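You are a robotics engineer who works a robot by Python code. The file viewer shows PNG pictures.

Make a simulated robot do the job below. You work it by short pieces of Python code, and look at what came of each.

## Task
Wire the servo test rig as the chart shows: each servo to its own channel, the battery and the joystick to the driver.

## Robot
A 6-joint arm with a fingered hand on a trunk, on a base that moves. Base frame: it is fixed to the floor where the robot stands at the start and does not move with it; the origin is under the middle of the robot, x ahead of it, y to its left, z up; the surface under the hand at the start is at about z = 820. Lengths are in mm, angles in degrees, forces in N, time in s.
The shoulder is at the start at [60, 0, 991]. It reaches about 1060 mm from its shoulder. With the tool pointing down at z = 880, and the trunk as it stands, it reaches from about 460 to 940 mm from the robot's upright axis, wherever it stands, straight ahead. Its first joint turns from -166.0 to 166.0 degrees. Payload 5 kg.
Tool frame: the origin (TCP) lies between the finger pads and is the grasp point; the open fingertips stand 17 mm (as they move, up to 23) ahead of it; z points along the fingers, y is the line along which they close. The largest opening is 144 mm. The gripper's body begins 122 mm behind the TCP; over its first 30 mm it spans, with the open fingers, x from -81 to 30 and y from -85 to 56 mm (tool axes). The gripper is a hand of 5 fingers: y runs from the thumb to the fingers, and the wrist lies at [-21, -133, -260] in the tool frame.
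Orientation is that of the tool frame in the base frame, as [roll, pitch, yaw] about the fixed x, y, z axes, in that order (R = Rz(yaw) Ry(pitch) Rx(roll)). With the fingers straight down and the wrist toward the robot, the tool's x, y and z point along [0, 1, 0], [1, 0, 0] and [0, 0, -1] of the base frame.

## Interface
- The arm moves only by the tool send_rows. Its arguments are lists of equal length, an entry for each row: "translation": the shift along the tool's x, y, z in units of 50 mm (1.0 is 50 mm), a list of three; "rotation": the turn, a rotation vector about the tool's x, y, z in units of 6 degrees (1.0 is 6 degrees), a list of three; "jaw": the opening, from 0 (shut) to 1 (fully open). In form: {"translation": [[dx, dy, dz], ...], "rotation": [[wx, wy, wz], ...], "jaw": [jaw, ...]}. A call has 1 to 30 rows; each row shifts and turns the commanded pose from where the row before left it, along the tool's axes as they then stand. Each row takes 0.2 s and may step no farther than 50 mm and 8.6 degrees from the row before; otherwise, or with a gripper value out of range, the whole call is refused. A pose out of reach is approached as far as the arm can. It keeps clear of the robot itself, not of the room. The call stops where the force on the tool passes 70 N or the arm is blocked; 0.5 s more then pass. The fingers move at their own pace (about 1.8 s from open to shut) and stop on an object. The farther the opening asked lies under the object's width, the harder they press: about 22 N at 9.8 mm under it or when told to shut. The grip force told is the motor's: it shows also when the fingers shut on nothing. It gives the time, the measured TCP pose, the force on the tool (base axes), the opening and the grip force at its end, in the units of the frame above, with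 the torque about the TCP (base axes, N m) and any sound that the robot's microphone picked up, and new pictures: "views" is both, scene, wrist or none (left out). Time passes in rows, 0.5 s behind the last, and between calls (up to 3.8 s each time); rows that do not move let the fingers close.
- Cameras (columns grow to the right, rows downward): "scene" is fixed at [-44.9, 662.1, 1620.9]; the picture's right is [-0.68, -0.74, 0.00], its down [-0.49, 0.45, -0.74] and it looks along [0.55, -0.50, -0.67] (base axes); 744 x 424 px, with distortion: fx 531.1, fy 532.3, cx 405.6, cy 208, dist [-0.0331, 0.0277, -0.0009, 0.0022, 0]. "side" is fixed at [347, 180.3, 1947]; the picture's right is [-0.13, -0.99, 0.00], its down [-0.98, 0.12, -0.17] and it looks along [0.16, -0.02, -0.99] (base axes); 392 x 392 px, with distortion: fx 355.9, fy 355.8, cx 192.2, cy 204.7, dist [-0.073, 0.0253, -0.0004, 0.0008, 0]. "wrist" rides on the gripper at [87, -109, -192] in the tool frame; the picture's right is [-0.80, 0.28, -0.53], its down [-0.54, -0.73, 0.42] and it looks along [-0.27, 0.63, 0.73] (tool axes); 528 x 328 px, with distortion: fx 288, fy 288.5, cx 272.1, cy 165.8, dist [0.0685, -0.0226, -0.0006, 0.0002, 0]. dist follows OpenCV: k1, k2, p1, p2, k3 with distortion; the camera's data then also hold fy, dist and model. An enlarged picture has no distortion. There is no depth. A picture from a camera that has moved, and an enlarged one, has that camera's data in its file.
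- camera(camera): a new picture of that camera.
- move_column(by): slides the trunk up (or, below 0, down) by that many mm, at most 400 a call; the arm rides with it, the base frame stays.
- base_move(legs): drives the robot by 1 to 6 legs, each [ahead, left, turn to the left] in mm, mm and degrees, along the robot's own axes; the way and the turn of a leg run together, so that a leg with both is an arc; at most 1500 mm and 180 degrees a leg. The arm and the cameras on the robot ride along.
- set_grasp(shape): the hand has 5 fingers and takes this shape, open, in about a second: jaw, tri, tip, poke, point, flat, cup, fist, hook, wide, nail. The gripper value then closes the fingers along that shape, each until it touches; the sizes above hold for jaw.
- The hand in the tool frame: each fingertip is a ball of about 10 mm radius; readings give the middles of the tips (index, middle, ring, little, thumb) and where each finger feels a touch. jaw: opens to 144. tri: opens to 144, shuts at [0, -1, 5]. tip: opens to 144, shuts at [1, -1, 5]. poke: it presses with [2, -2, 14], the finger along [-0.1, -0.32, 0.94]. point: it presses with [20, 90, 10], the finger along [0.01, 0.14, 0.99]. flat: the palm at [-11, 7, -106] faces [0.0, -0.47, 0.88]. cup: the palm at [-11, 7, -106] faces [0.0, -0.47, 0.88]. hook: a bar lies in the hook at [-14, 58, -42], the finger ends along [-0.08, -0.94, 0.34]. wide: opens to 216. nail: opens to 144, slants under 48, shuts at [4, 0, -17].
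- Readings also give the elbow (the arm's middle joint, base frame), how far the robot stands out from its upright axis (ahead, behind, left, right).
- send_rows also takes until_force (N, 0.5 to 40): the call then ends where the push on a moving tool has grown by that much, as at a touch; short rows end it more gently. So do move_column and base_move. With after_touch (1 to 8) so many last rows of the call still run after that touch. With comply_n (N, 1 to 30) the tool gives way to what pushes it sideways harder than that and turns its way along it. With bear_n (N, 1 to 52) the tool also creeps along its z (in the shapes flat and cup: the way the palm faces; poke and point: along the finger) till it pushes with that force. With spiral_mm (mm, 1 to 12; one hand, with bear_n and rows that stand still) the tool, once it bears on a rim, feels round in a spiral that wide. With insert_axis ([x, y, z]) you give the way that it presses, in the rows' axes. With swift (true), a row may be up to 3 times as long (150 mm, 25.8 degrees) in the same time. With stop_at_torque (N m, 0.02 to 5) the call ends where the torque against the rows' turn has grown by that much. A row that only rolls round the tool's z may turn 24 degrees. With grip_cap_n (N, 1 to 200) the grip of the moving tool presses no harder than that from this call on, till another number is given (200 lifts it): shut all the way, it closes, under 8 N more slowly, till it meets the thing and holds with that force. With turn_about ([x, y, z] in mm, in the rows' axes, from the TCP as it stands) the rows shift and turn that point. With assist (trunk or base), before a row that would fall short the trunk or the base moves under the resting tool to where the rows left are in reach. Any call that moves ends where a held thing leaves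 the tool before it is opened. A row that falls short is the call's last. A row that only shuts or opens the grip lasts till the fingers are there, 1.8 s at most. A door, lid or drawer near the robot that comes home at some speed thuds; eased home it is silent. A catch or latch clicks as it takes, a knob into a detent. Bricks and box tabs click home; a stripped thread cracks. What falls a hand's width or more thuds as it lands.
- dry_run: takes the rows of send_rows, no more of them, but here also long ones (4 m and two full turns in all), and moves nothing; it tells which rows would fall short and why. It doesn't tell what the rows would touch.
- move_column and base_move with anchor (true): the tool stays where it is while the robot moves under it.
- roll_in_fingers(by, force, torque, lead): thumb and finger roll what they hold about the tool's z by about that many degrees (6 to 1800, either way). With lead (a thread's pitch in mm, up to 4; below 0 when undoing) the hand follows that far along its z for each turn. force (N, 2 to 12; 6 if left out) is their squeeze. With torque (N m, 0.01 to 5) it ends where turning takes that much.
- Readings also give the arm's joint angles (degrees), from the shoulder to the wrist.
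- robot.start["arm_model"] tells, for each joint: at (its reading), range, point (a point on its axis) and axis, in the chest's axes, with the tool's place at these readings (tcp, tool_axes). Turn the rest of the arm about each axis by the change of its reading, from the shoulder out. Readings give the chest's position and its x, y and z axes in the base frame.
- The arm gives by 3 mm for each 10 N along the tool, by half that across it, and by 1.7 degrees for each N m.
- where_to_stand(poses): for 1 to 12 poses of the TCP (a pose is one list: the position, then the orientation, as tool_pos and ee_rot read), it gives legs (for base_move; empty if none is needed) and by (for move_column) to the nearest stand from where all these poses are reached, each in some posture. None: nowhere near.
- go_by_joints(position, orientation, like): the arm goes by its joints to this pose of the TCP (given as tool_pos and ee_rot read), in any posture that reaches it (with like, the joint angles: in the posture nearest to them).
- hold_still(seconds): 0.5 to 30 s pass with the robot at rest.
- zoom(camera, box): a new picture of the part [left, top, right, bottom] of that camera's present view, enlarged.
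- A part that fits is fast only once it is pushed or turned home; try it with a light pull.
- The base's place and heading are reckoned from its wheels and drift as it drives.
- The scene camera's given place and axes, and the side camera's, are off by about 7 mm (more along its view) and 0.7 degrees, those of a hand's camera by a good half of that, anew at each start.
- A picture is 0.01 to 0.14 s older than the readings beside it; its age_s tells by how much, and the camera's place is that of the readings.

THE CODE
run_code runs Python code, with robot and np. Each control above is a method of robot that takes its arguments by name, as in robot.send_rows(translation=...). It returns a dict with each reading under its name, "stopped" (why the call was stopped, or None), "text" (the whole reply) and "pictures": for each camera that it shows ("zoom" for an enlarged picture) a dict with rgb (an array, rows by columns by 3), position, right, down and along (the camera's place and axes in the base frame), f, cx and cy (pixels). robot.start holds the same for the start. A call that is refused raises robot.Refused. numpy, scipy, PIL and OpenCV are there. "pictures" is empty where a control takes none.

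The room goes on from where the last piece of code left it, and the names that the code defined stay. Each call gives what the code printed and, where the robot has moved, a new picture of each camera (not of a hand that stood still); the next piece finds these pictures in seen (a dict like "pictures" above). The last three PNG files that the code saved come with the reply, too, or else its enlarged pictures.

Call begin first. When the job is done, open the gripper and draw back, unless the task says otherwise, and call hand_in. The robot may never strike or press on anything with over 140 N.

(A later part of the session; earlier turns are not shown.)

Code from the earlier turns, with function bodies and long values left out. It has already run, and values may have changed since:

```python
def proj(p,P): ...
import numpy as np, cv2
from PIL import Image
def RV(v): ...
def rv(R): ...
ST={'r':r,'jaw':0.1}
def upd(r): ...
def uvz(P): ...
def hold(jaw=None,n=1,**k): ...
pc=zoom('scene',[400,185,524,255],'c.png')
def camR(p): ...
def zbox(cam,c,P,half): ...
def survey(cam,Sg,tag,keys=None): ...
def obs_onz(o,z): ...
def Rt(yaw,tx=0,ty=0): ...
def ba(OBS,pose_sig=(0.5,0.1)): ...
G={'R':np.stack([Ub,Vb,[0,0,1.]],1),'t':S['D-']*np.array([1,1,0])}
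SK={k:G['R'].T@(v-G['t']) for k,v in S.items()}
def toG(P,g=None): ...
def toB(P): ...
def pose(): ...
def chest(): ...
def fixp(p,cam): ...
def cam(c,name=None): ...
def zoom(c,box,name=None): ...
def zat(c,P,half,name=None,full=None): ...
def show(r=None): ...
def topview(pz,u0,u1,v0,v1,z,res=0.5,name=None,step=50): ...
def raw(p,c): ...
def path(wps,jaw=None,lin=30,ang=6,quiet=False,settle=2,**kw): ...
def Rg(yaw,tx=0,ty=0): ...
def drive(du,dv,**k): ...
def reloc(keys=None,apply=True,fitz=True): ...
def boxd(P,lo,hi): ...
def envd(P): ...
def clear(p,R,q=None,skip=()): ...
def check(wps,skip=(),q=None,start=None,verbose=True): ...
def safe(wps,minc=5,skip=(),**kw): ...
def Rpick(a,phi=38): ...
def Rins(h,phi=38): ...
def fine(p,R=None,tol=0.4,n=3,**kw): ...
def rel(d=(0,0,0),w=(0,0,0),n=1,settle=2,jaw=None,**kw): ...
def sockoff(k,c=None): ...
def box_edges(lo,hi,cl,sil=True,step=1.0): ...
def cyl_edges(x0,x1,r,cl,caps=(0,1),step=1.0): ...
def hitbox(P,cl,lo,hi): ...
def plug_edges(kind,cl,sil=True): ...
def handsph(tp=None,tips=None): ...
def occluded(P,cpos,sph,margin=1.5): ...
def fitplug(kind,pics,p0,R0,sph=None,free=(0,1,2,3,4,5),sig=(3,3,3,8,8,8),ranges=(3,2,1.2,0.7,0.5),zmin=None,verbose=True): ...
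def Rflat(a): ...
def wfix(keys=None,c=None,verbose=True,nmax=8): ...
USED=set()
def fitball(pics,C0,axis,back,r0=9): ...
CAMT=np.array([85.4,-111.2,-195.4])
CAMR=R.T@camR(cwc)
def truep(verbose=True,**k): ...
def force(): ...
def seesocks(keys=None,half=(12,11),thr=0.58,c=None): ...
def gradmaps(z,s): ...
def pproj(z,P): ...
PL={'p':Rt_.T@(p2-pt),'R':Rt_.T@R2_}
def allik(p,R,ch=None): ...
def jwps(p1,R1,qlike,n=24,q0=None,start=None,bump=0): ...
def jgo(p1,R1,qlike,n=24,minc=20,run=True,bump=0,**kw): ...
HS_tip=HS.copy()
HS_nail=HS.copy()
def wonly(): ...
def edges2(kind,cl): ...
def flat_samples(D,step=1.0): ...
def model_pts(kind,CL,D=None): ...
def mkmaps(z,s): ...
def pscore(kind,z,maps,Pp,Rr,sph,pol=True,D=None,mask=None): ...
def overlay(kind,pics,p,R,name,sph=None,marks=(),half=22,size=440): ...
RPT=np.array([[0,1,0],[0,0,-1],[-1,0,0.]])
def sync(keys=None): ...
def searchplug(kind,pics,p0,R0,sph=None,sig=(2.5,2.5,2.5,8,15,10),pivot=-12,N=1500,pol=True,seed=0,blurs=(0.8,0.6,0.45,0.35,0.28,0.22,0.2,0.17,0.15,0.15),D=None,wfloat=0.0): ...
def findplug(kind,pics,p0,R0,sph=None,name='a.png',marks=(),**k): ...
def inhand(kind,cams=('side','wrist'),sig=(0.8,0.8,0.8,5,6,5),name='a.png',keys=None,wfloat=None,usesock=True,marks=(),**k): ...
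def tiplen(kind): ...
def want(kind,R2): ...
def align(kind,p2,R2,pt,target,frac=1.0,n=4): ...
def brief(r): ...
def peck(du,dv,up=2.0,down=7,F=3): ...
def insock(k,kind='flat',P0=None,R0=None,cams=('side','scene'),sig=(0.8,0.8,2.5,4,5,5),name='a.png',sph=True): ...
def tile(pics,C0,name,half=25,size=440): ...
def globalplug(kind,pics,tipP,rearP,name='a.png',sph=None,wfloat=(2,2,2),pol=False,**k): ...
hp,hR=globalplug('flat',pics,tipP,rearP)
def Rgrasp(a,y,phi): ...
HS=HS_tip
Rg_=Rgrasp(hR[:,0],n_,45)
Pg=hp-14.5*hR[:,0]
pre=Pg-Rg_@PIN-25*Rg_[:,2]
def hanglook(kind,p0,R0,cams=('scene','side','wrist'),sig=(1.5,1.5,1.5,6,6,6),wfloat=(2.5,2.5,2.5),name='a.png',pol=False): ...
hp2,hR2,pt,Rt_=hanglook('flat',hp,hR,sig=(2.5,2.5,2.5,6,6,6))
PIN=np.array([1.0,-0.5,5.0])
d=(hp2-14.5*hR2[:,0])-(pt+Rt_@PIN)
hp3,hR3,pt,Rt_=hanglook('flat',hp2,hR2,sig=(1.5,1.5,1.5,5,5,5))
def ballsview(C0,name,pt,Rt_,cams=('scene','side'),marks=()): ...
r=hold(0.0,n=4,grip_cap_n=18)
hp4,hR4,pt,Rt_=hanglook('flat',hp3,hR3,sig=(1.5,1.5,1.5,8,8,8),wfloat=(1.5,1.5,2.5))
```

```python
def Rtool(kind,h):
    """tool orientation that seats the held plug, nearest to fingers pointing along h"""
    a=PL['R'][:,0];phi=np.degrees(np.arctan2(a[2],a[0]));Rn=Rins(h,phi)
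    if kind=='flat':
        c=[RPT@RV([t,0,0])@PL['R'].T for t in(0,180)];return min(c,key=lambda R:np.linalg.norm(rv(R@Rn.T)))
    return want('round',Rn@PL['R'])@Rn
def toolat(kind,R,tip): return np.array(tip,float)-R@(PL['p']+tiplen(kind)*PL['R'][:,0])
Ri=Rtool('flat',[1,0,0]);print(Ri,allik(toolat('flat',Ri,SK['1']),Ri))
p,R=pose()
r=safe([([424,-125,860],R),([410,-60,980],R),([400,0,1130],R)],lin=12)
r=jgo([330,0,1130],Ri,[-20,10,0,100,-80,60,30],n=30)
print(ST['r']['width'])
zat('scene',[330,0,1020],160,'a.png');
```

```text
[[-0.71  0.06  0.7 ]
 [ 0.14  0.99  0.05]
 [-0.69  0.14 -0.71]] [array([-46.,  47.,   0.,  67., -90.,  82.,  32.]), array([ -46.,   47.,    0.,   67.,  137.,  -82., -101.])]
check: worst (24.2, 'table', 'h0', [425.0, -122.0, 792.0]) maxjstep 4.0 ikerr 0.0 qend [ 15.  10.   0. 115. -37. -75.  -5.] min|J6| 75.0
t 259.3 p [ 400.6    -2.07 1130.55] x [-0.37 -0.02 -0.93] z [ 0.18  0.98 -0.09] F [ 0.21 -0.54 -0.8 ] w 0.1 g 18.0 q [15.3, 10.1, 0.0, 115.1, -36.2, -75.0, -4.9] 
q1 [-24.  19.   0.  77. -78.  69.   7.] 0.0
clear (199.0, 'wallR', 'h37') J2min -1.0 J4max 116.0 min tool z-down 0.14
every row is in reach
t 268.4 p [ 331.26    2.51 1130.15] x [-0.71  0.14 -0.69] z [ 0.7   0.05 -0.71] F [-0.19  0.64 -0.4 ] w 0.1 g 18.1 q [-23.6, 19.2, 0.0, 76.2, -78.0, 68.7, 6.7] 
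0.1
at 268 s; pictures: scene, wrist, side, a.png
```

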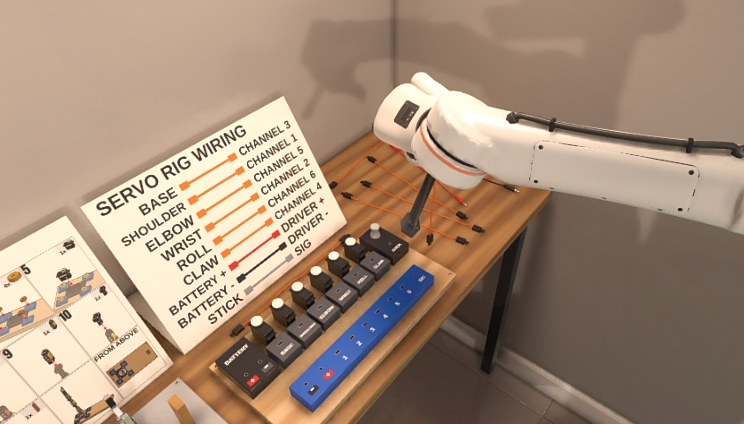

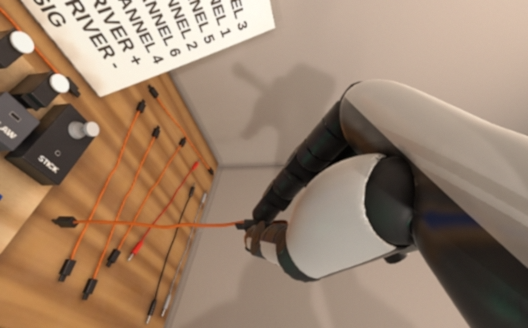

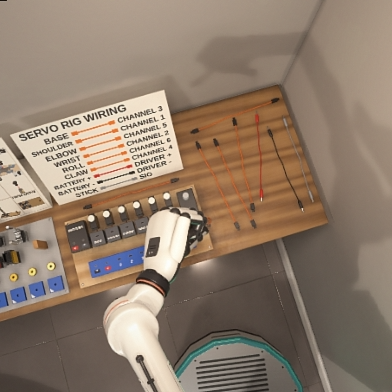

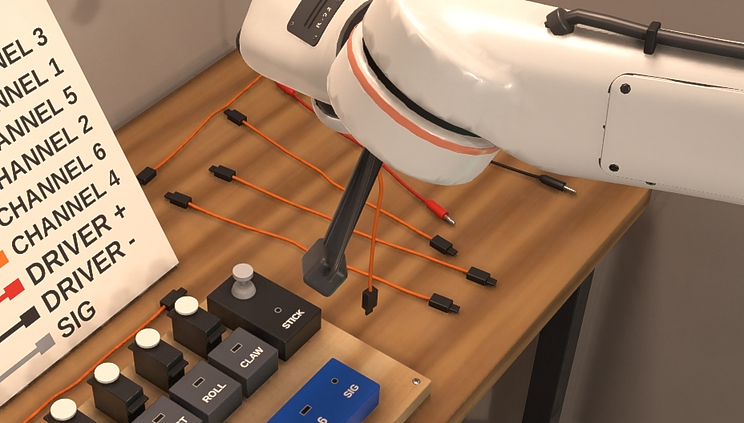

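```python
print(ST['r']['fingertips'],ST['r'].get('touch'))
hov=toolat('flat',Ri,SK['1']+[0,0,22]);print(hov)
r=safe([([120,-125,1110],Ri),([100,-125,930],Ri),([95,-80,hov[2]+5],Ri)],lin=14)
r=safe([(hov,Ri)],lin=8)
hold(n=3)
p2,R2_,pt,Rt_=inhand('flat',cams=('side','wrist'),sig=(1,1,1,5,6,6),marks=[SK['1']]);print('tip',p2+7.8*R2_[:,0]-SK['1'])
```

```text
[[1.6, 11.0, 5.4], [-11.5, -3.0, -83.6], [-34.6, -6.7, -92.4], [-53.2, -7.9, -99.0], [-1.4, -12.4, 3.7]] [[1.0, 3.1, 6.0], None, None, None, [0.2, -3.6, 4.7]]
[ 70.36  -0.34 911.29]
check: worst (50.6, 'driver', 'h0', [95.0, -80.0, 916.0]) maxjstep 4.2 ikerr 0.0 qend [-48.  32.   0.  88. -91.  82.  38.] min|J6| 70.0
t 276.8 p [ 97.65 -78.55 915.85] x [-0.71  0.14 -0.69] z [ 0.7   0.05 -0.71] F [-1.26  0.32  0.6 ] w 0.1 g 18.8 q [-47.9, 32.0, 0.0, 88.2, -91.1, 81.6, 38.2] 
check: worst (32.9, 'driver', 'h8', [70.0, -0.0, 911.0]) maxjstep 6.0 ikerr 0.0 qend [-46.  45.   0.  67. -90.  83.  29.] min|J6| 82.0
t 280.4 p [ 68.2   -3.58 911.45] x [-0.71  0.14 -0.69] z [ 0.7   0.06 -0.71] F [-0.39  0.07  0.1 ] w 0.1 g 17.8 q [-46.0, 44.7, 0.0, 68.0, -90.3, 82.9, 30.1] 
wfix ['D-', 'B+', '1', '2', 'SHOULDER', 'ELBOW', '5', 'SIG'] [-2.93 -0.78 -0.54 -0.09 -0.08  0.23] rms 0.018
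true [ 67.07  -4.25 909.61] minus reading [-1.13 -0.68 -1.84] [-0.2   0.1   0.04]
plug [ 71.89  -3.35 890.72] d [1.04 0.42 0.18] hand off [ 0.08 -0.14 -0.01] score 0.38 axis [-0.01 -0.   -1.  ] wide [-1.    0.03  0.01]
in tool [ 9.76 -1.4  16.83] axis [ 0.69 -0.15  0.7 ] phi 45.4 wide [ 0.71 -0.02 -0.7 ] w 0.1 g 17.9
tip [-2.38 -3.39 20.49]
at 282 s; pictures: scene, wrist, side, a.png
```

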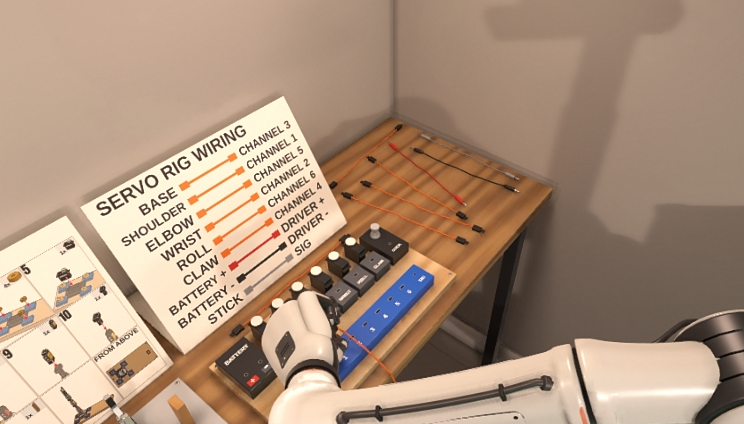

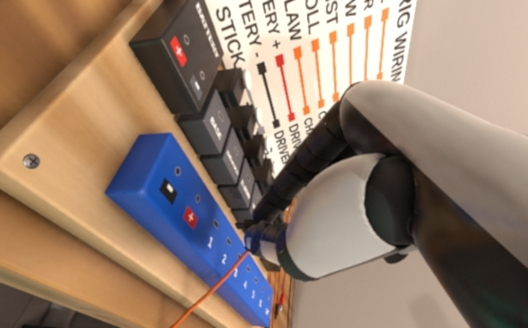

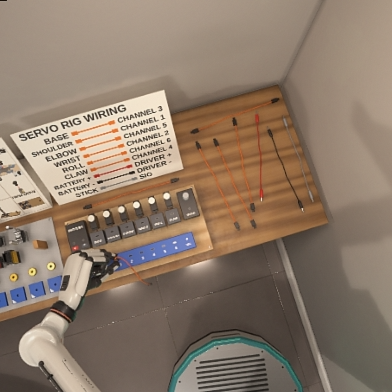

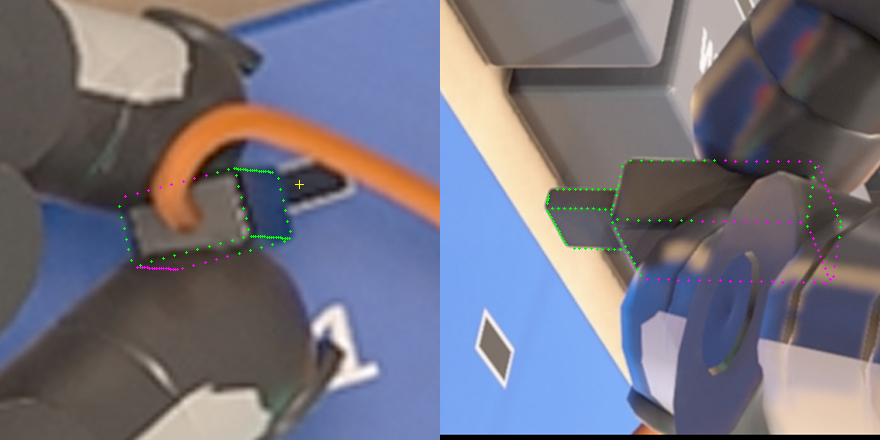

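```python
def measure(kind,k,cams=('side','wrist'),sig=(0.5,0.5,0.5,3,3,3),name='a.png',**kw):
    p2,R2,pt,Rt_=inhand(kind,cams=cams,sig=sig,marks=[SK[k]],name=name,**kw);e=p2+tiplen(kind)*R2[:,0]-SK[k]
    print('== tip',e,'skew',rv(want(kind,R2)));return p2,R2,pt,e
align('flat',p2,R2_,pt,SK['1']+[0,0,3])
p2,R2_,pt,e=measure('flat','1',name='b.png')
if np.hypot(*e[:2])>0.3: rel([-e[0],-e[1],0]);p2,R2_,pt,e=measure('flat','1',name='b.png')
r=rel([0,0,-(e[2]+9)],n=24,settle=0,until_force=4);brief(r)
p2,R2_,pt,e=measure('flat','1')
```

```text
align d [  2.14   3.13 -17.55] w [ 0.23 -0.59  1.87]
wfix ['D-', 'B-'] [-2.35 -1.28 -1.26 -0.09  0.07  0.11] rms 0.002
true [ 69.04  -1.51 892.53] minus reading [-1.27  0.41 -2.82] [-0.07  0.19 -0.08]
plug [ 74.09  -0.48 875.72] d [-1.81 -0.46 -0.23] hand off [-1.77 -0.42 -0.2 ] score 0.42 axis [-0.02 -0.   -1.  ] wide [-1.    0.02  0.02]
in tool [ 9.8  -1.45 16.82] axis [ 0.71 -0.15  0.69] phi 44.5 wide [ 0.7  -0.01 -0.71] w 0.1 g 18.4
== tip [-0.22 -0.52  5.49] skew [ 0.27 -0.92  1.41]
wfix ['D-', 'B-'] [-2.24 -1.17 -1.32 -0.1   0.07  0.11] rms 0.001
true [ 69.14  -1.38 892.46] minus reading [-1.28  0.55 -3.18] [-0.15  0.2  -0.04]
plug [ 74.2   -0.63 876.15] d [-1.72 -0.56  0.08] hand off [-1.72 -0.58  0.08] score 0.43 axis [-0.01  0.01 -1.  ] wide [-1.    0.01  0.01]
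in tool [ 9.8  -1.42 16.83] axis [ 0.7  -0.14  0.7 ] phi 45.1 wide [ 0.71 -0.02 -0.71] w 0.1 g 17.9
== tip [-0.04 -0.58  5.93] skew [-0.4  -0.33  0.44]
z 890.7 p [69.52 -1.27] F [-0.45 -0.23  2.2 ] w 0.1 g 18.1 touch [[0.1, 4.6, 6.1], None, None, None, [-0.5, -3.2, 5.7]] | stopped in row 13: the force on the tool changed by as much as was asked; the commanded pose now lies on the row's line, as far along as the tool got | []
wfix ['D-', 'D+', 'B-', '1', 'BASE', 'SHOULDER', '6', 'SIG'] [-2.89 -0.23 -0.43 -0.03 -0.07  0.07] rms 0.028
true [ 68.54  -1.36 887.63] minus reading [-0.97 -0.1  -3.11] [-0.18  0.13  0.03]
plug [ 74.48  -0.15 869.38] d [1.08 0.07 0.62] hand off [ 0.08 -0.1  -0.  ] score 0.41 axis [ 0.04  0.01 -1.  ] wide [-1.    0.01 -0.04]
in tool [ 8.68 -1.13 17.11] axis [ 0.66 -0.13  0.74] phi 47.9 wide [ 0.74 -0.03 -0.67] w 0.1 g 18.1
== tip [ 0.63 -0.09 -0.83] skew [-0.58  2.48  0.57]
at 287 s; pictures: scene, wrist, side, b.png, a.png
```

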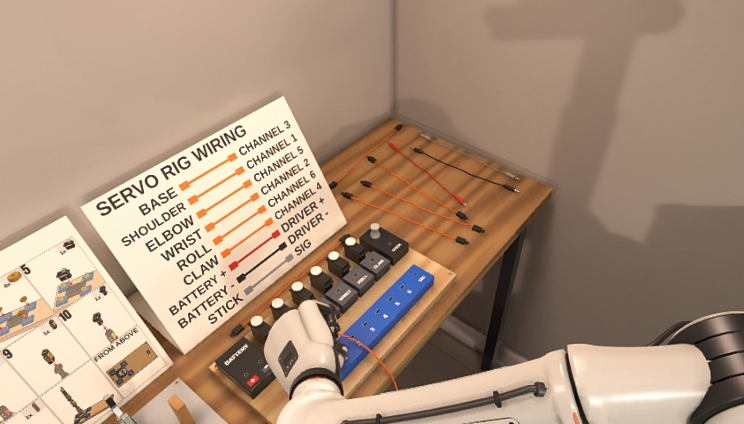

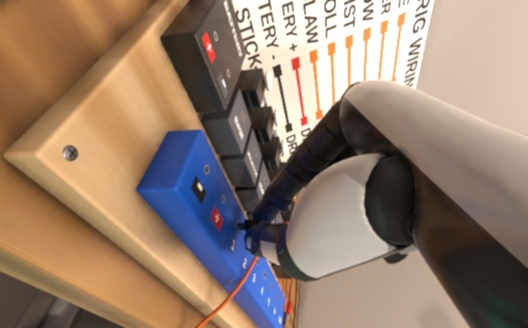

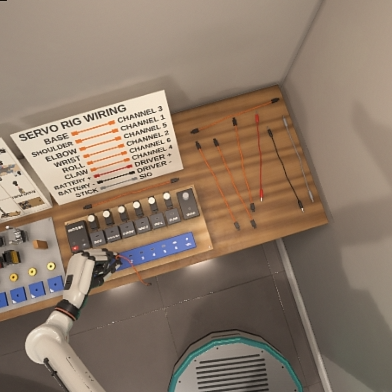

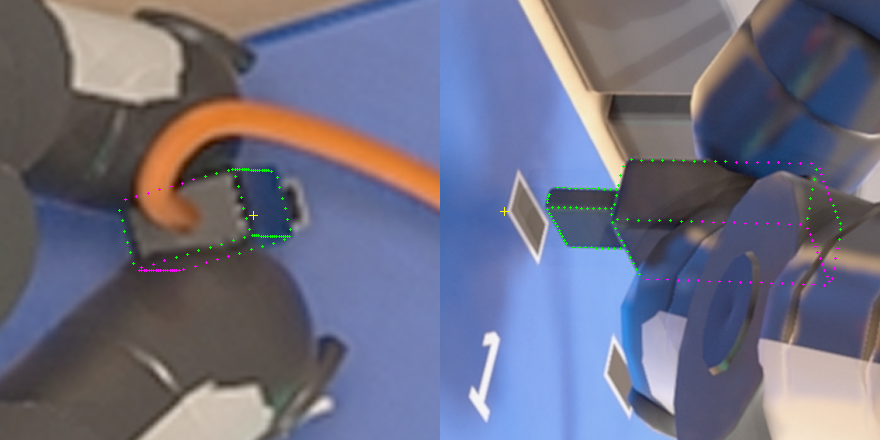

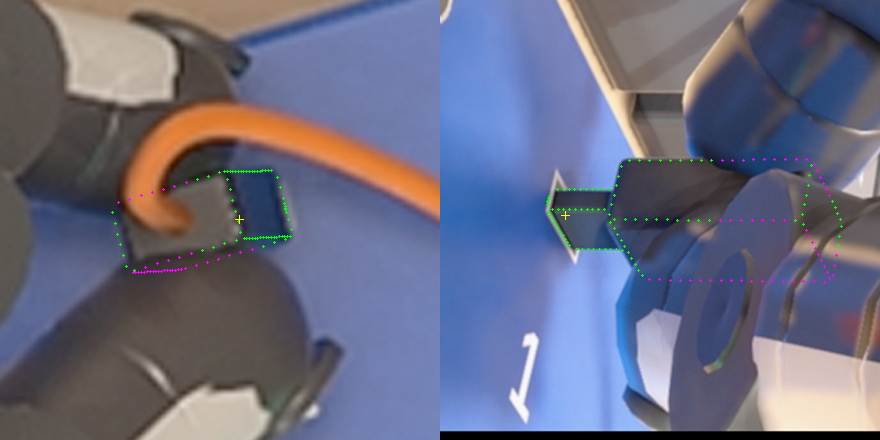

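```python
sync()
r=rel([-0.3,0,-9],n=18,settle=0,until_force=9);brief(r);print(r['text'])
p2,R2_,pt,e=measure('flat','1',sig=(1,1,1,4,5,5))
```

```text
wfix ['D-', 'D+', 'B-', '1', 'BASE', 'SHOULDER', '6', 'SIG'] [-2.89 -0.24 -0.43 -0.03 -0.07  0.07] rms 0.028
true [ 68.54  -1.37 887.63] minus reading [-0.98 -0.1  -3.11] [-0.18  0.13  0.03]
z 881.7 p [66.93  0.44] F [-0.76 -0.27 10.1 ] w 0.1 g 18.2 touch [[0.0, 5.6, 5.2], None, None, None, [-0.4, -3.1, 5.0]] | None | []
time_s: 291.3
tool_pos: [386.1, 416.8, 884.4]
ee_rot: [167.9, 44.2, 89.9]
contact_force: [-0.4, 0.7, 10.1]
moment: [-0.07, 0.04, -0.08]
width: 0.1
gripper_force: 18.2
shape: tip
fingertips: [[1.6, 11.0, 5.4], [-11.5, -3.0, -83.6], [-34.6, -6.7, -92.4], [-53.2, -7.9, -99.0], [-2.1, -11.5, 4.3]]
touch: [[0.0, 5.6, 5.2], -, -, -, [-0.4, -3.1, 5.0]]
joint angles: [-45.9, 46.2, 0.0, 69.7, -91.3, 79.9, 33.6]
elbow: [-67.7, 280.0, 1207.9]
joints allow a turn about the tool's z of: [50.0, -90.0]
trunk travel left (down, up): [-400.0, 190.0]
robot x, y, heading: [-322.4, 77.5, 0.0]
stands out: [748.0, 319.0, 548.0, 319.0]
chest position: [-323.7, 80.2, 990.9]
chest axes: [[1.0, 0.0003, -0.0006], [-0.0003, 1.0, -0.0016], [0.0006, 0.0016, 1.0]]
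wfix ['D-', 'D+', 'B+', 'B-', 'BASE', 'SHOULDER'] [-1.96 -0.24  2.26 -0.13 -0.07  0.14] rms 0.027
true [ 66.9   -0.47 881.56] minus reading [-0.02 -0.91 -0.17] [-0.29  0.18 -0.1 ]
plug [ 73.56   0.32 863.68] d [ 0.76 -0.58  0.36] hand off [-0.02  0.02 -0.02] score 0.24 axis [ 0.08 -0.04 -1.  ] wide [-1.    0.02 -0.08]
in tool [ 7.79 -1.64 17.34] axis [ 0.63 -0.18  0.75] phi 49.9 wide [ 0.76 -0.02 -0.65] w 0.1 g 18.2
== tip [-0.03  0.03 -6.51] skew [2.05 4.43 0.98]
at 292 s; pictures: scene, wrist, side, a.png
```

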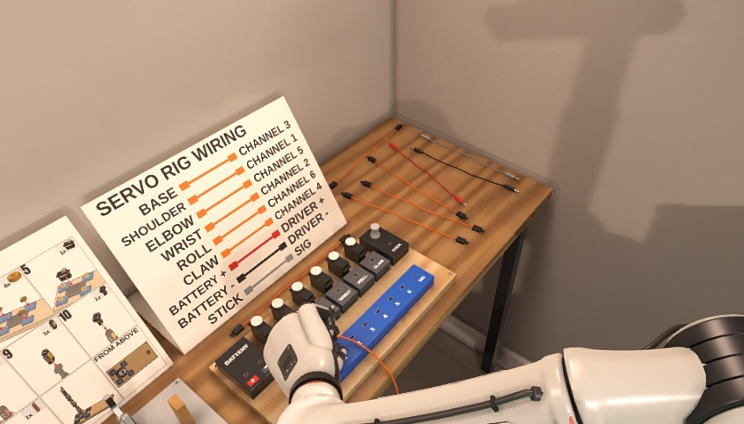

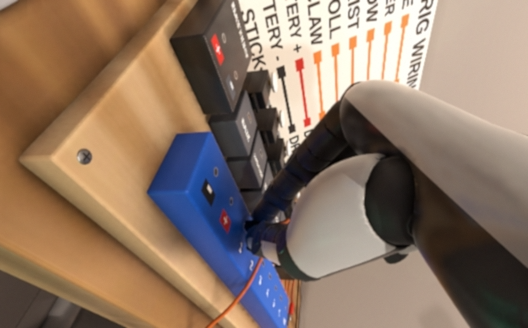

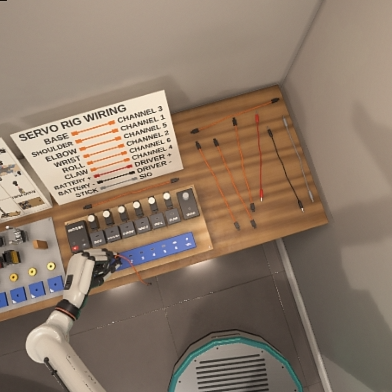

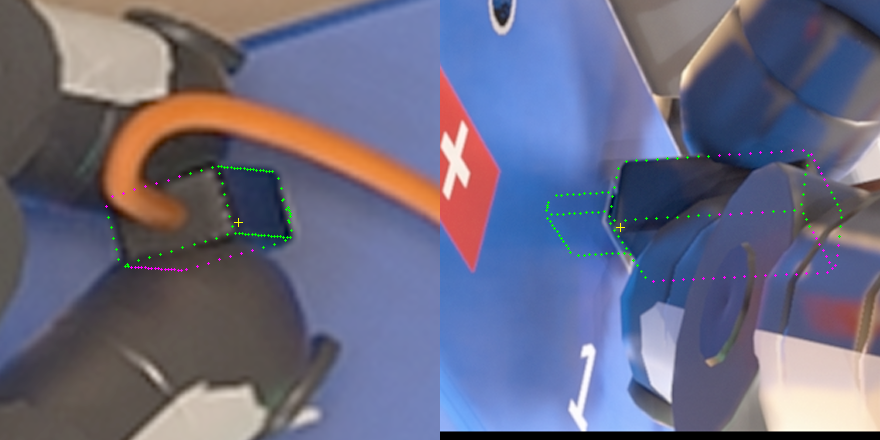

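```python
r=rel([1.5,-0.5,0],n=2,settle=1);brief(r)
r=rel([0,0,-3],n=6,settle=0,until_force=8);brief(r);print(r['text'].split('\n')[-3:],[k for k in r if k not in robot.start])
p2,R2_,pt,e=measure('flat','1',sig=(1,1,1,4,5,5))
```

```text
z 880.9 p [68.62  0.25] F [-1.15  0.4   6.4 ] w 0.1 g 18.0 touch [[1.6, 5.9, 5.8], None, None, None, [0.8, -2.9, 4.9]] | None | ['heard: snap']
z 877.8 p [67.19  0.8 ] F [-0.06  0.21 10.3 ] w 0.1 g 18.3 touch [[-0.2, 5.2, 5.7], None, None, None, [0.2, -3.6, 5.2]] | None | []
['stands out: [748.0, 319.0, 546.0, 319.0]', 'chest position: [-323.7, 80.1, 991.0]', 'chest axes: [[1.0, 0.0003, -0.0007], [-0.0003, 1.0, -0.0016], [0.0007, 0.0016, 1.0]]'] ['touch', "joints allow a turn about the tool's z of"]
wfix ['D-', 'D+', 'B+', 'B-', 'BASE', 'SHOULDER', '6', 'SIG'] [-2.46 -0.91  1.48 -0.16 -0.02  0.09] rms 0.03
true [ 67.51  -0.85 880.01] minus reading [ 0.32 -1.64  2.17] [-0.12  0.12  0.06]
plug [ 73.68   0.27 861.24] d [-0.49  0.31 -0.9 ] hand off [-0.04  0.1   0.02] score 0.22 axis [ 0.06 -0.02 -1.  ] wide [-1.   -0.02 -0.06]
in tool [ 8.78 -1.58 17.69] axis [ 0.65 -0.17  0.74] phi 48.7 wide [ 0.74 -0.05 -0.67] w 0.1 g 18.3
== tip [-0.07  0.08 -8.97] skew [ 1.34  3.24 -0.83]
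at 294 s; pictures: scene, wrist, side, a.png
```

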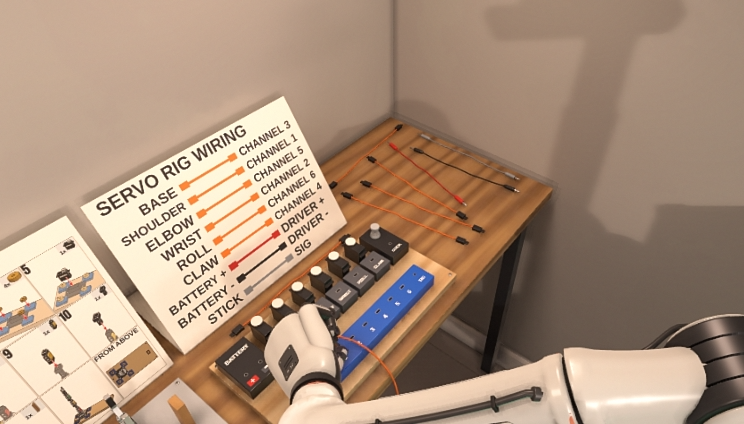

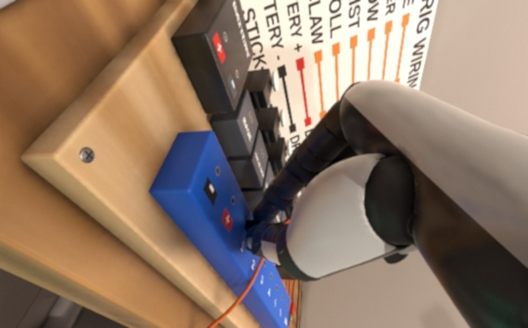

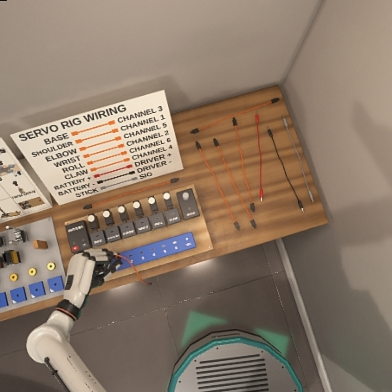

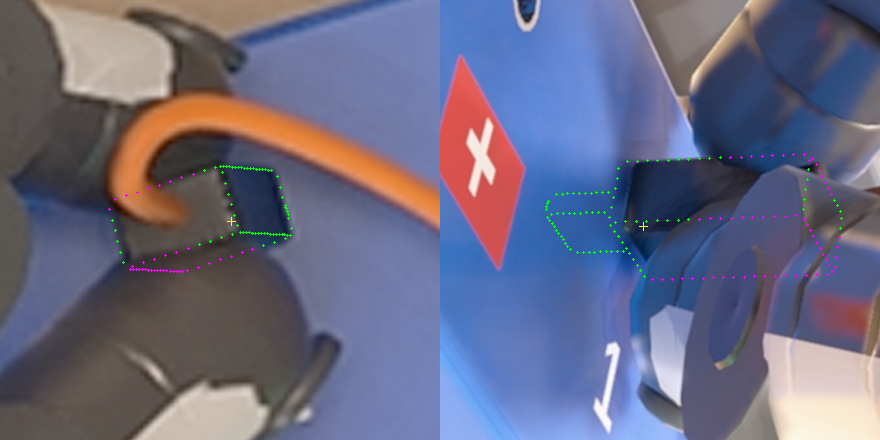

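```python
def meanF(n=4):
    r=hold(n=n);m=[l for l in r['text'].split('\n') if l.startswith('mean force')]
    return G['R'].T@np.array(eval(m[0].split(':')[1])) if m else force()
def heard(r): return [l for l in r['text'].split('\n') if l.startswith('heard')]
def pulltest(Fp=2.5,maxup=9):
    up=0;F=meanF()
    while F[2]>-Fp and up<maxup:
        s=float(np.clip((F[2]+Fp)/4.5,0.5,2.5));r=rel([0,0,s],settle=0);up+=s;h=heard(r);F=meanF();print('  up',round(up,1),'F',F,h)
    ok=F[2]<=-Fp
    if ok: rel([0,0,F[2]/4],settle=0)
    return ok
print(pulltest())
r=hold(0.13,n=2);print(r['width'],heard(r))
p,R=pose();r=rel(-25*R[:,2]+[0,0,10],n=6,settle=0,until_force=3);brief(r)
r=rel([-20,0,60],n=8,settle=0,until_force=3);brief(r)
zat('side',[110,-60,830],100,'b.png');zat('wrist',SK['1']+[0,0,10],25,'c.png');
```

```text
up 2.5 F [ 0.85 -0.26  6.75] []
  up 4.6 F [ 0.56 -0.35  3.59] []
  up 5.9 F [0.5  0.49 1.83] []
  up 6.9 F [-1.26  0.97  0.46] []
  up 7.5 F [-1.14  0.73  0.36] []
  up 8.2 F [ 0.08  1.13 -1.83] []
  up 8.7 F [ 0.85  1.17 -4.93] []
True
18.4 []
z 910.1 p [51.23 -1.7 ] F [-0.09 -0.49  0.7 ] w 18.5 g 0.0 touch None | None | []
z 970.6 p [33.89 -5.08] F [-1.37 -0.27  0.2 ] w 18.5 g 0.2 touch None | None | []
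at 312 s; pictures: scene, wrist, side, b.png, c.png
```

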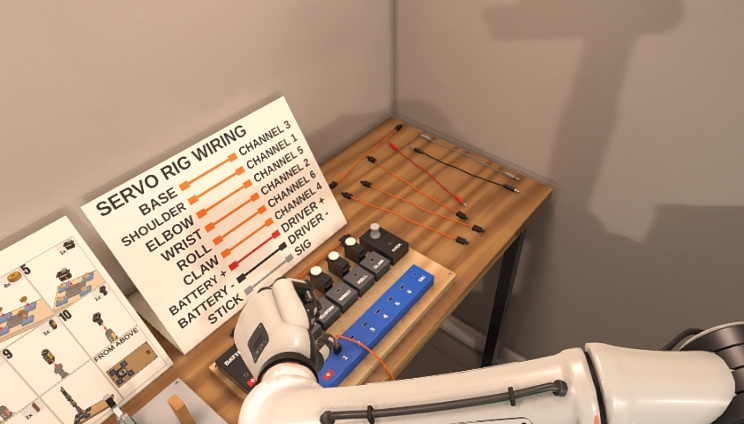

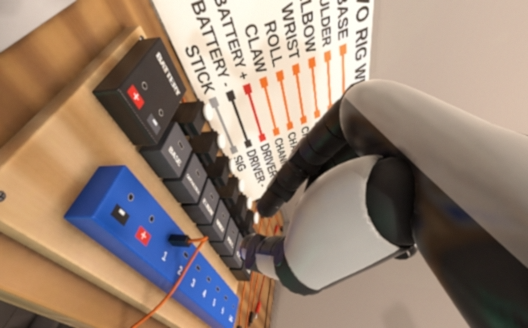

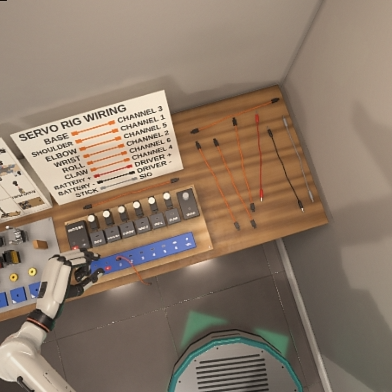

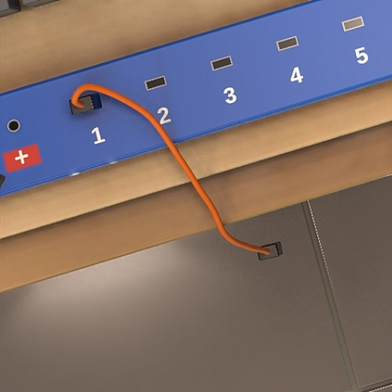

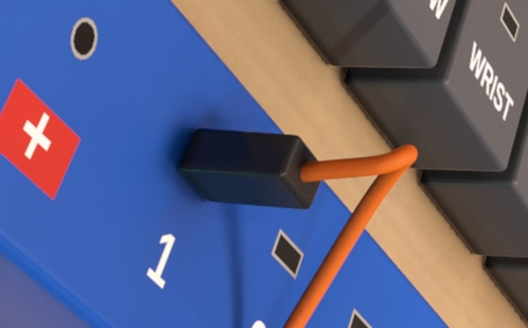

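```python
USED.add('1')
def Rpl(a): return Rflat(a)
def tableplug(kind,P0,a,cams=('scene','side'),sig=(2.5,2.5,0.5,0.5,0.5,6),name='a.png'):
    P0=np.array(list(P0)[:2]+[822.8 if kind=='flat' else 823.8]);pics=[zat(c,P0,20) for c in cams]
    return findplug(kind,[z for z in pics if z is not None],P0,Rflat(list(a)[:2]+[0]),handsph(),sig=sig,name=name,N=700,pol=(kind=='flat'))
p,R=pose()
r=safe([([120,-40,1060],R),([300,-20,1080],R)],lin=25)
pp,pR=tableplug('flat',[453.8,-11.4],[0.15,-1])
drive(50,85);hold(n=2)
Rn=Rpick(pR[:,0],0);print(allik(pp+[0,0,100],Rn))
J=jgo([440,-20,1000],Rn,[15,25,0,100,-115,-85,75],n=30,run=False)
for p,R,q in J[::4]: print(p,R[:,0],R[:,2],q.round())
```

```text
check: worst (107.1, 'driver', 'h8', [48.0, -11.0, 986.0]) maxjstep 3.2 ikerr 0.0 qend [-27.  17.   0.  87. -83.  66.  17.] min|J6| 66.0
t 315.1 p [ 297.21  -18.94 1078.13] x [-0.71  0.12 -0.69] z [ 0.7   0.08 -0.7 ] F [0.43 0.74 0.8 ] w 18.5 g 0.0 q [-27.1, 16.7, 0.0, 87.0, -82.7, 65.8, 17.7] 
plug [454.6  -11.05 822.79] d [ 0.8   0.35 -0.01] hand off [0. 0. 0.] score 0.21 axis [ 0.13 -0.99  0.01] wide [ 0.99  0.13 -0.  ]
drive None [-232.4, 48.7, -0.2] [ 327.49 -670.69  988.33]
[array([  11.,   44.,    0.,   55.,  -10.,  122., -161.]), array([  11.,   44.,    0.,   55., -105., -122.,  104.])]
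q1 [  10.   41.    0.   50.  -97. -134.  116.] 0.0
clear (59.6, 'wallR', 'h37') J2min -4.0 J4max 118.0 min tool z-down 0.7
every row is in reach
[ 353.08   64.95 1074.56] [-0.71  0.09 -0.7 ] [ 0.7   0.14 -0.7 ] [-26.  14.   0.  92. -83.  59.  21.]
[ 365.07   53.23 1064.28] [-0.75 -0.04 -0.66] [ 0.6   0.37 -0.71] [-20.   3.   0. 108. -85.  33.  34.]
[ 377.06   41.51 1053.99] [-0.8  -0.17 -0.58] [ 0.43  0.5  -0.75] [-10.  -3.   0. 116. -87.   6.  47.]
[ 389.05   29.8  1043.71] [-0.82 -0.33 -0.47] [ 0.23  0.56 -0.8 ] [  1.  -3.   0. 117. -89. -21.  61.]
[ 401.04   18.08 1033.42] [-0.78 -0.53 -0.34] [ 0.02  0.52 -0.85] [ 11.   3.   0. 111. -91. -47.  74.]
[ 413.03    6.36 1023.14] [-0.63 -0.75 -0.21] [-0.17  0.39 -0.9 ] [ 17.  13.   0.  98. -93. -74.  87.]
[ 425.01   -5.35 1012.86] [-0.34 -0.93 -0.12] [-0.23  0.2  -0.95] [  17.   26.    0.   78.  -95. -100.  100.]
[ 437.    -17.07 1002.57] [ 0.04 -1.   -0.03] [-0.07  0.03 -1.  ] [  12.   39.    0.   55.  -97. -127.  113.]
at 317 s; pictures: scene, wrist, side, a.png
```

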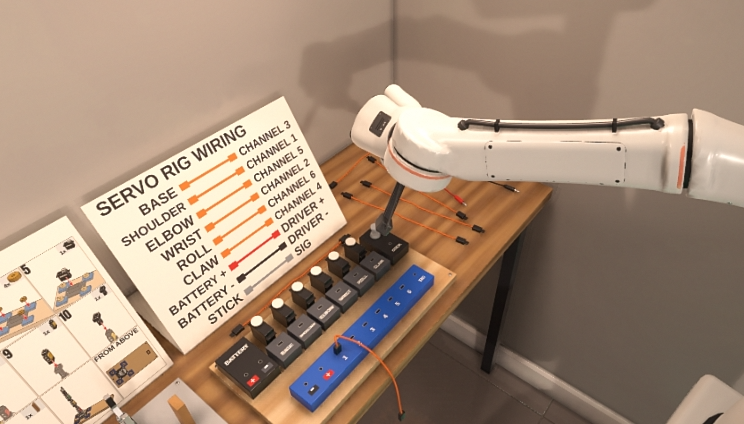

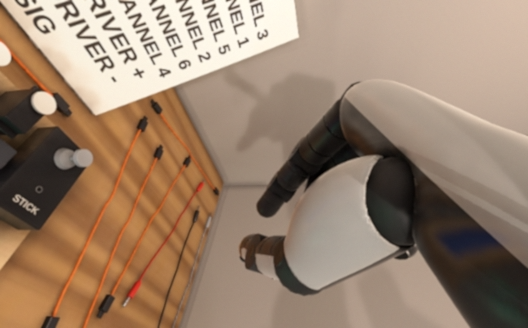

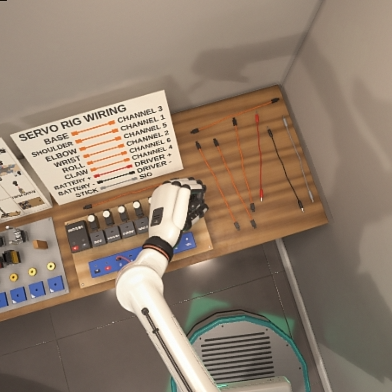

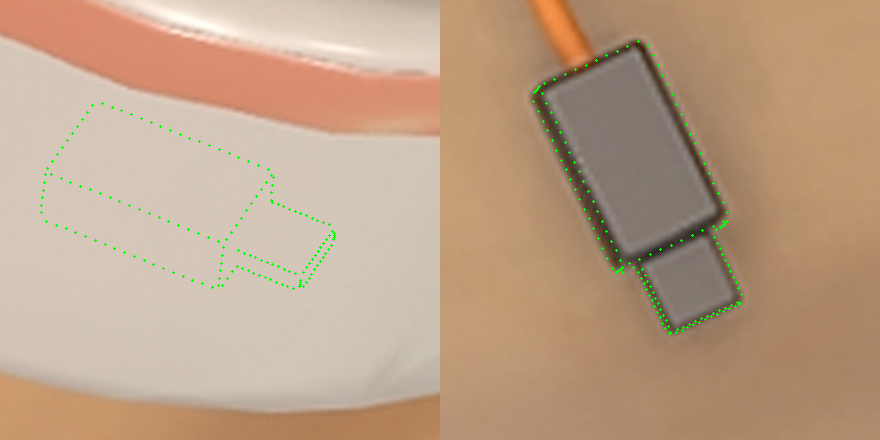

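```python
def relhand(kind,pp,pR,name='a.png',sig=(3,3,1.0),sph=True):
    c=cam('wrist');Rt_=camR(c)@CAMR.T;pt=c['position']-Rt_@CAMT;d=(pose()[0]-pt)*0.5;pt=pt+d
    z=zat('wrist',pp-d,22);z=dict(z,position=z['position']+d)
    p,R=findplug(kind,[z],pp,pR,handsph((pt,Rt_)) if sph else None,sig=tuple(sig)+(0.5,0.5,0.5),name=name,N=700,pol=(kind=='flat'))
    pt=pt-(p-pp);print('true tool',pt,'minus reading',pt-pose()[0]);return pt,Rt_
def shape(s,jaw,cap=200):
    global HS
    upd(robot.set_grasp(shape=s));HS=HS_nail if s=='nail' else HS_tip;return hold(jaw,n=2,grip_cap_n=cap)
r=jgo([440,-10,960],Rn,[15,25,0,100,-105,-120,100],n=30)
shape('nail',0.16)
NP=np.array([3.6,-0.5,-17.])
tgt=pp-11.5*pR[:,0];tgt[2]=819.3+12.5
r=safe([(tgt+[0,0,50]-Rn@NP,Rn)],lin=20)
sync()
r=safe([(tgt+[0,0,8]-Rn@NP,Rn)],lin=15)
pt,Rt_=relhand('flat',pp,pR);print(tgt-(pt+Rt_@NP))
```

```text
q1 [  10.   43.    0.   52. -102. -127.  110.] 0.0
clear (68.6, 'wallR', 'h37') J2min -2.0 J4max 117.0 min tool z-down 0.69
every row is in reach
t 324.5 p [439.22 -10.77 959.53] x [ 0.13 -0.99  0.01] z [ 0.   -0.01 -1.  ] F [-0.13  0.43  0.3 ] w 18.5 g 0.1 q [9.7, 42.4, 0.0, 53.3, -102.2, -126.5, 109.5] 
check: worst (48.8, 'table', 'h10', [452.0, 4.0, 865.0]) maxjstep 3.5 ikerr 0.0 qend [  10.   49.    0.   56. -109. -115.   98.] min|J6| 115.0
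t 329.9 p [451.09   6.14 867.73] x [ 0.13 -0.99  0.01] z [-0.   -0.01 -1.  ] F [0.21 0.06 0.  ] w 23.7 g 0.1 q [10.2, 49.3, 0.0, 54.6, -108.7, -116.9, 98.8] 
wfix ['6', '5', '3'] [0.31 1.41 1.91 0.09 0.04 0.26] rms 0.032
true [450.97   7.75 867.42] minus reading [-0.12  1.61 -0.32] [-0.05 -0.34  0.26]
check: worst (6.8, 'table', 'h10', [452.0, 4.0, 823.0]) maxjstep 3.8 ikerr 0.0 qend [  10.   50.    0.   59. -113. -110.   92.] min|J6| 110.0
t 331.0 p [451.73   2.65 821.52] x [ 0.13 -0.99  0.01] z [ 0.01 -0.01 -1.  ] F [-0.18 -0.48 -0.7 ] w 23.7 g 0.0 q [10.3, 49.7, 0.0, 60.3, -113.3, -108.7, 91.6] 
plug [454.66  -9.98 820.64] d [ 0.06  1.07 -2.15] hand off [0. 0. 0.] score 0.29 axis [ 0.13 -0.99  0.  ] wide [ 0.99  0.13 -0.  ]
true tool [452.24   1.62 822.51] minus reading [ 0.51 -1.04  0.99]
[ 0.1   2.09 -7.75]
at 331 s; pictures: scene, wrist, side, a.png
```

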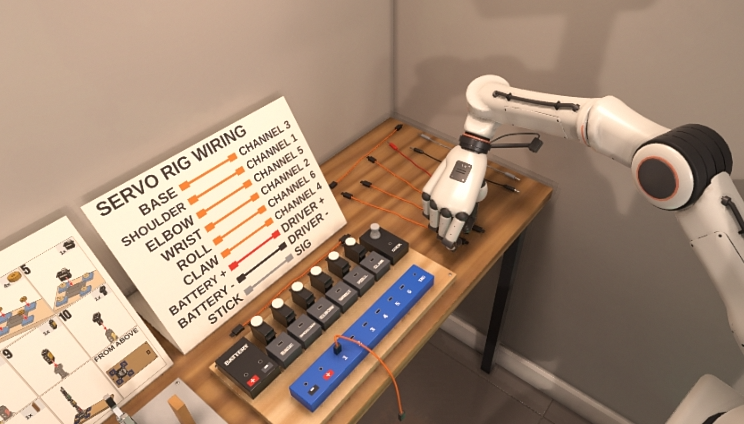

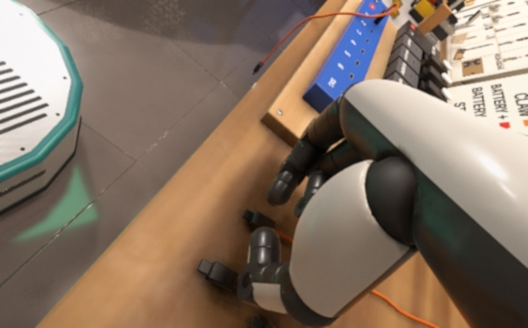

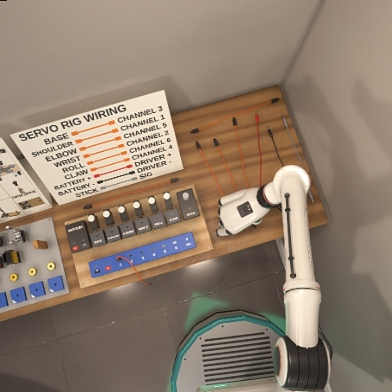

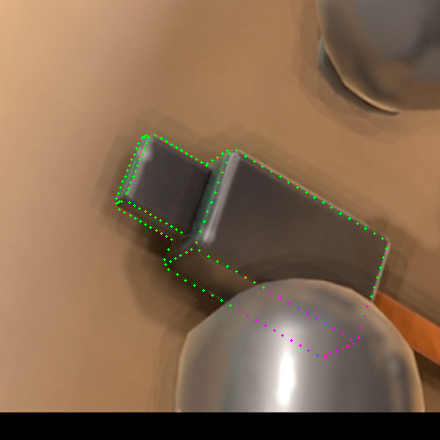

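```python
O1=(pp,pR)
pcG=raw(pc,'scene')
pp,pR=findplug('flat',[pcG],np.array([503.,-20,822.8]),Rflat([0.1,-1,0]),None,sig=(2.5,2.5,0.01,0.3,0.3,6),name='b.png',N=700)
def nailhover(kind,pp,pR,sgn=1,back=11.5,yaw=0):
    Rn=Rpick(sgn*pR[:,0]*[1,1,0],0);tgt=pp-back*pR[:,0];tgt[2]=819.3+12.5
    p,R=pose();wps=[]
    if p[2]<850: wps.append((np.r_[p[:2],850],R))
    r=safe(wps+[(tgt+[0,0,35]-Rn@NP,Rn),(tgt+[0,0,9]-Rn@NP,Rn)],lin=15)
    pt,Rt_=relhand(kind,pp,pR);d=tgt-(pt+Rt_@NP);print('to go',d);return d
def naildown(d):
    rel([d[0],d[1],d[2]+5],n=2)
    r=rel([0,0,-12],n=12,settle=0,until_force=3);brief(r)
    r=hold(0.0,n=6,bear_n=3,grip_cap_n=5);brief(r)
    r=rel([0,0,16],n=2);brief(r);return r
d=nailhover('flat',pp,pR)
```

```text
plug [505.13 -19.68 822.79] d [ 2.13  0.32 -0.01] hand off [0. 0. 0.] score 0.48 axis [ 0.12 -0.99 -0.  ] wide [ 0.99  0.12 -0.  ]
check: worst (7.8, 'table', 'h10', [503.0, -5.0, 824.0]) maxjstep 1.9 ikerr 0.0 qend [  15.   52.    0.   56. -112. -113.   92.] min|J6| 111.0
t 333.3 p [502.96  -7.42 824.42] x [ 0.12 -0.99  0.  ] z [-0. -0. -1.] F [0.4  0.54 0.4 ] w 23.7 g 0.0 q [14.8, 51.7, 0.0, 56.6, -111.7, -113.4, 91.4] 
plug [505.5  -19.75 820.97] d [ 0.37 -0.07 -1.82] hand off [0. 0. 0.] score 0.27 axis [ 0.11 -0.99 -0.  ] wide [0.99 0.11 0.  ]
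true tool [502.49  -6.96 824.9 ] minus reading [-0.47  0.45  0.48]
to go [  0.39   2.2  -10.1 ]
at 333 s; pictures: scene, wrist, side, b.png, a.png
```

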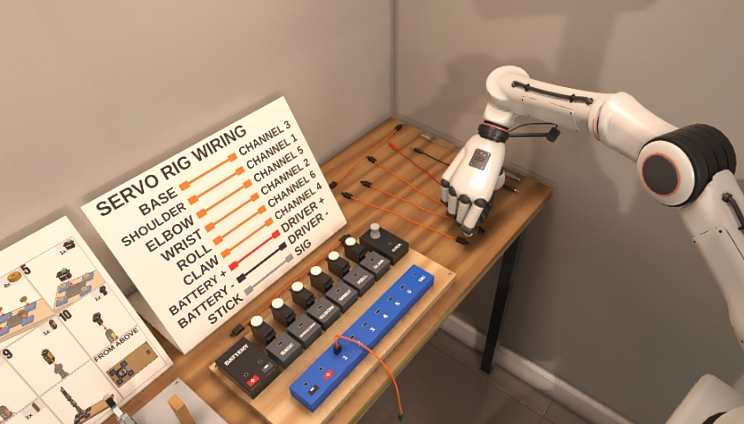

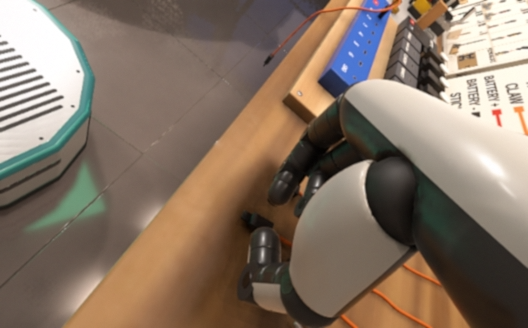

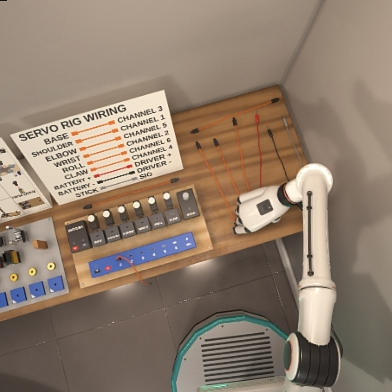

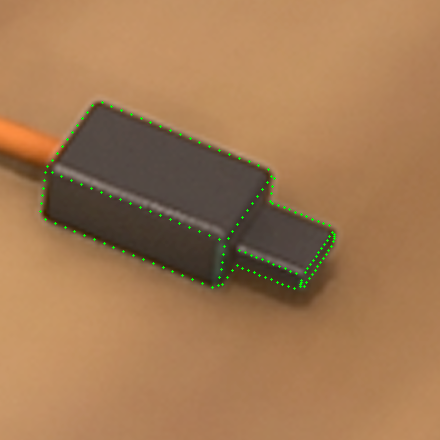

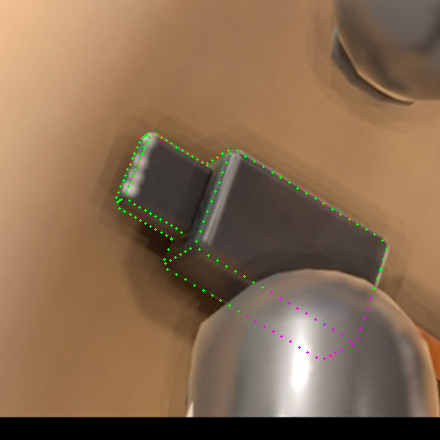

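```python
r=naildown(d)
def pullover(u,phi=15,v=-113,z=785):
    p,R=pose();Rn=Rpick([0,-1,0],0);Rm=Rins([0,1,0],55);Re=Rins([0,1,0],phi)
    at=lambda P,R: (np.array(P,float)-R@np.array([3,0,-8]),R)
    return safe([at([u,-70,838],Rn),at([u,v+3,832],RV([15,0,0])@Rn),at([u,v-2,810],Rm),at([u,v,z],Re)],lin=10,ang=4)
if r['width']>1.5:
    r=pullover(485);print(r['width'],r.get('touch'))
zat('scene',[485,-60,810],90,'b.png');zat('side',[480,40,820],190,'c.png');
```

```text
z 813.1 p [503.09  -4.29] F [-0.03  0.41  0.6 ] w 23.8 g 0.0 touch None | stopped in row 8: the force on the tool changed by as much as was asked; the commanded pose now lies on the row's line, as far along as the tool got | []
z 812.6 p [503.32  -4.74] F [-0.12 -1.3   2.7 ] w 5.7 g 5.2 touch [[2.6, 4.7, -10.8], None, None, None, [2.0, -7.1, -12.1]] | None | ['mean force: [-1.17, 0.22, 2.89]']
z 825.9 p [502.46  -6.21] F [-0.08  0.12 -0.5 ] w 4.8 g 5.1 touch [[0.5, 4.9, -9.4], None, None, None, [-2.6, -6.8, -8.4]] | None | ['mean force: [0.05, 0.08, 0.3]']
check: worst (11.2, 'table', 'h10', [497.0, -26.0, 827.0]) maxjstep 10.0 ikerr 0.0 qend [ 37.  34.   0. 130. -61. -92. -37.] min|J6| 71.0
t 345.6 p [ 486.   -104.34  785.42] x [ 0.   -0.26 -0.96] z [ 0.    0.96 -0.26] F [ 0.54 -0.4  -0.4 ] w 3.9 g 5.1 q [36.9, 34.1, 0.0, 129.7, -61.1, -91.8, -36.9] 
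3.9 [[0.6, 4.8, -9.0], None, None, None, [-1.3, -6.5, -5.4]]
at 346 s; pictures: scene, wrist, side, b.png, c.png
```

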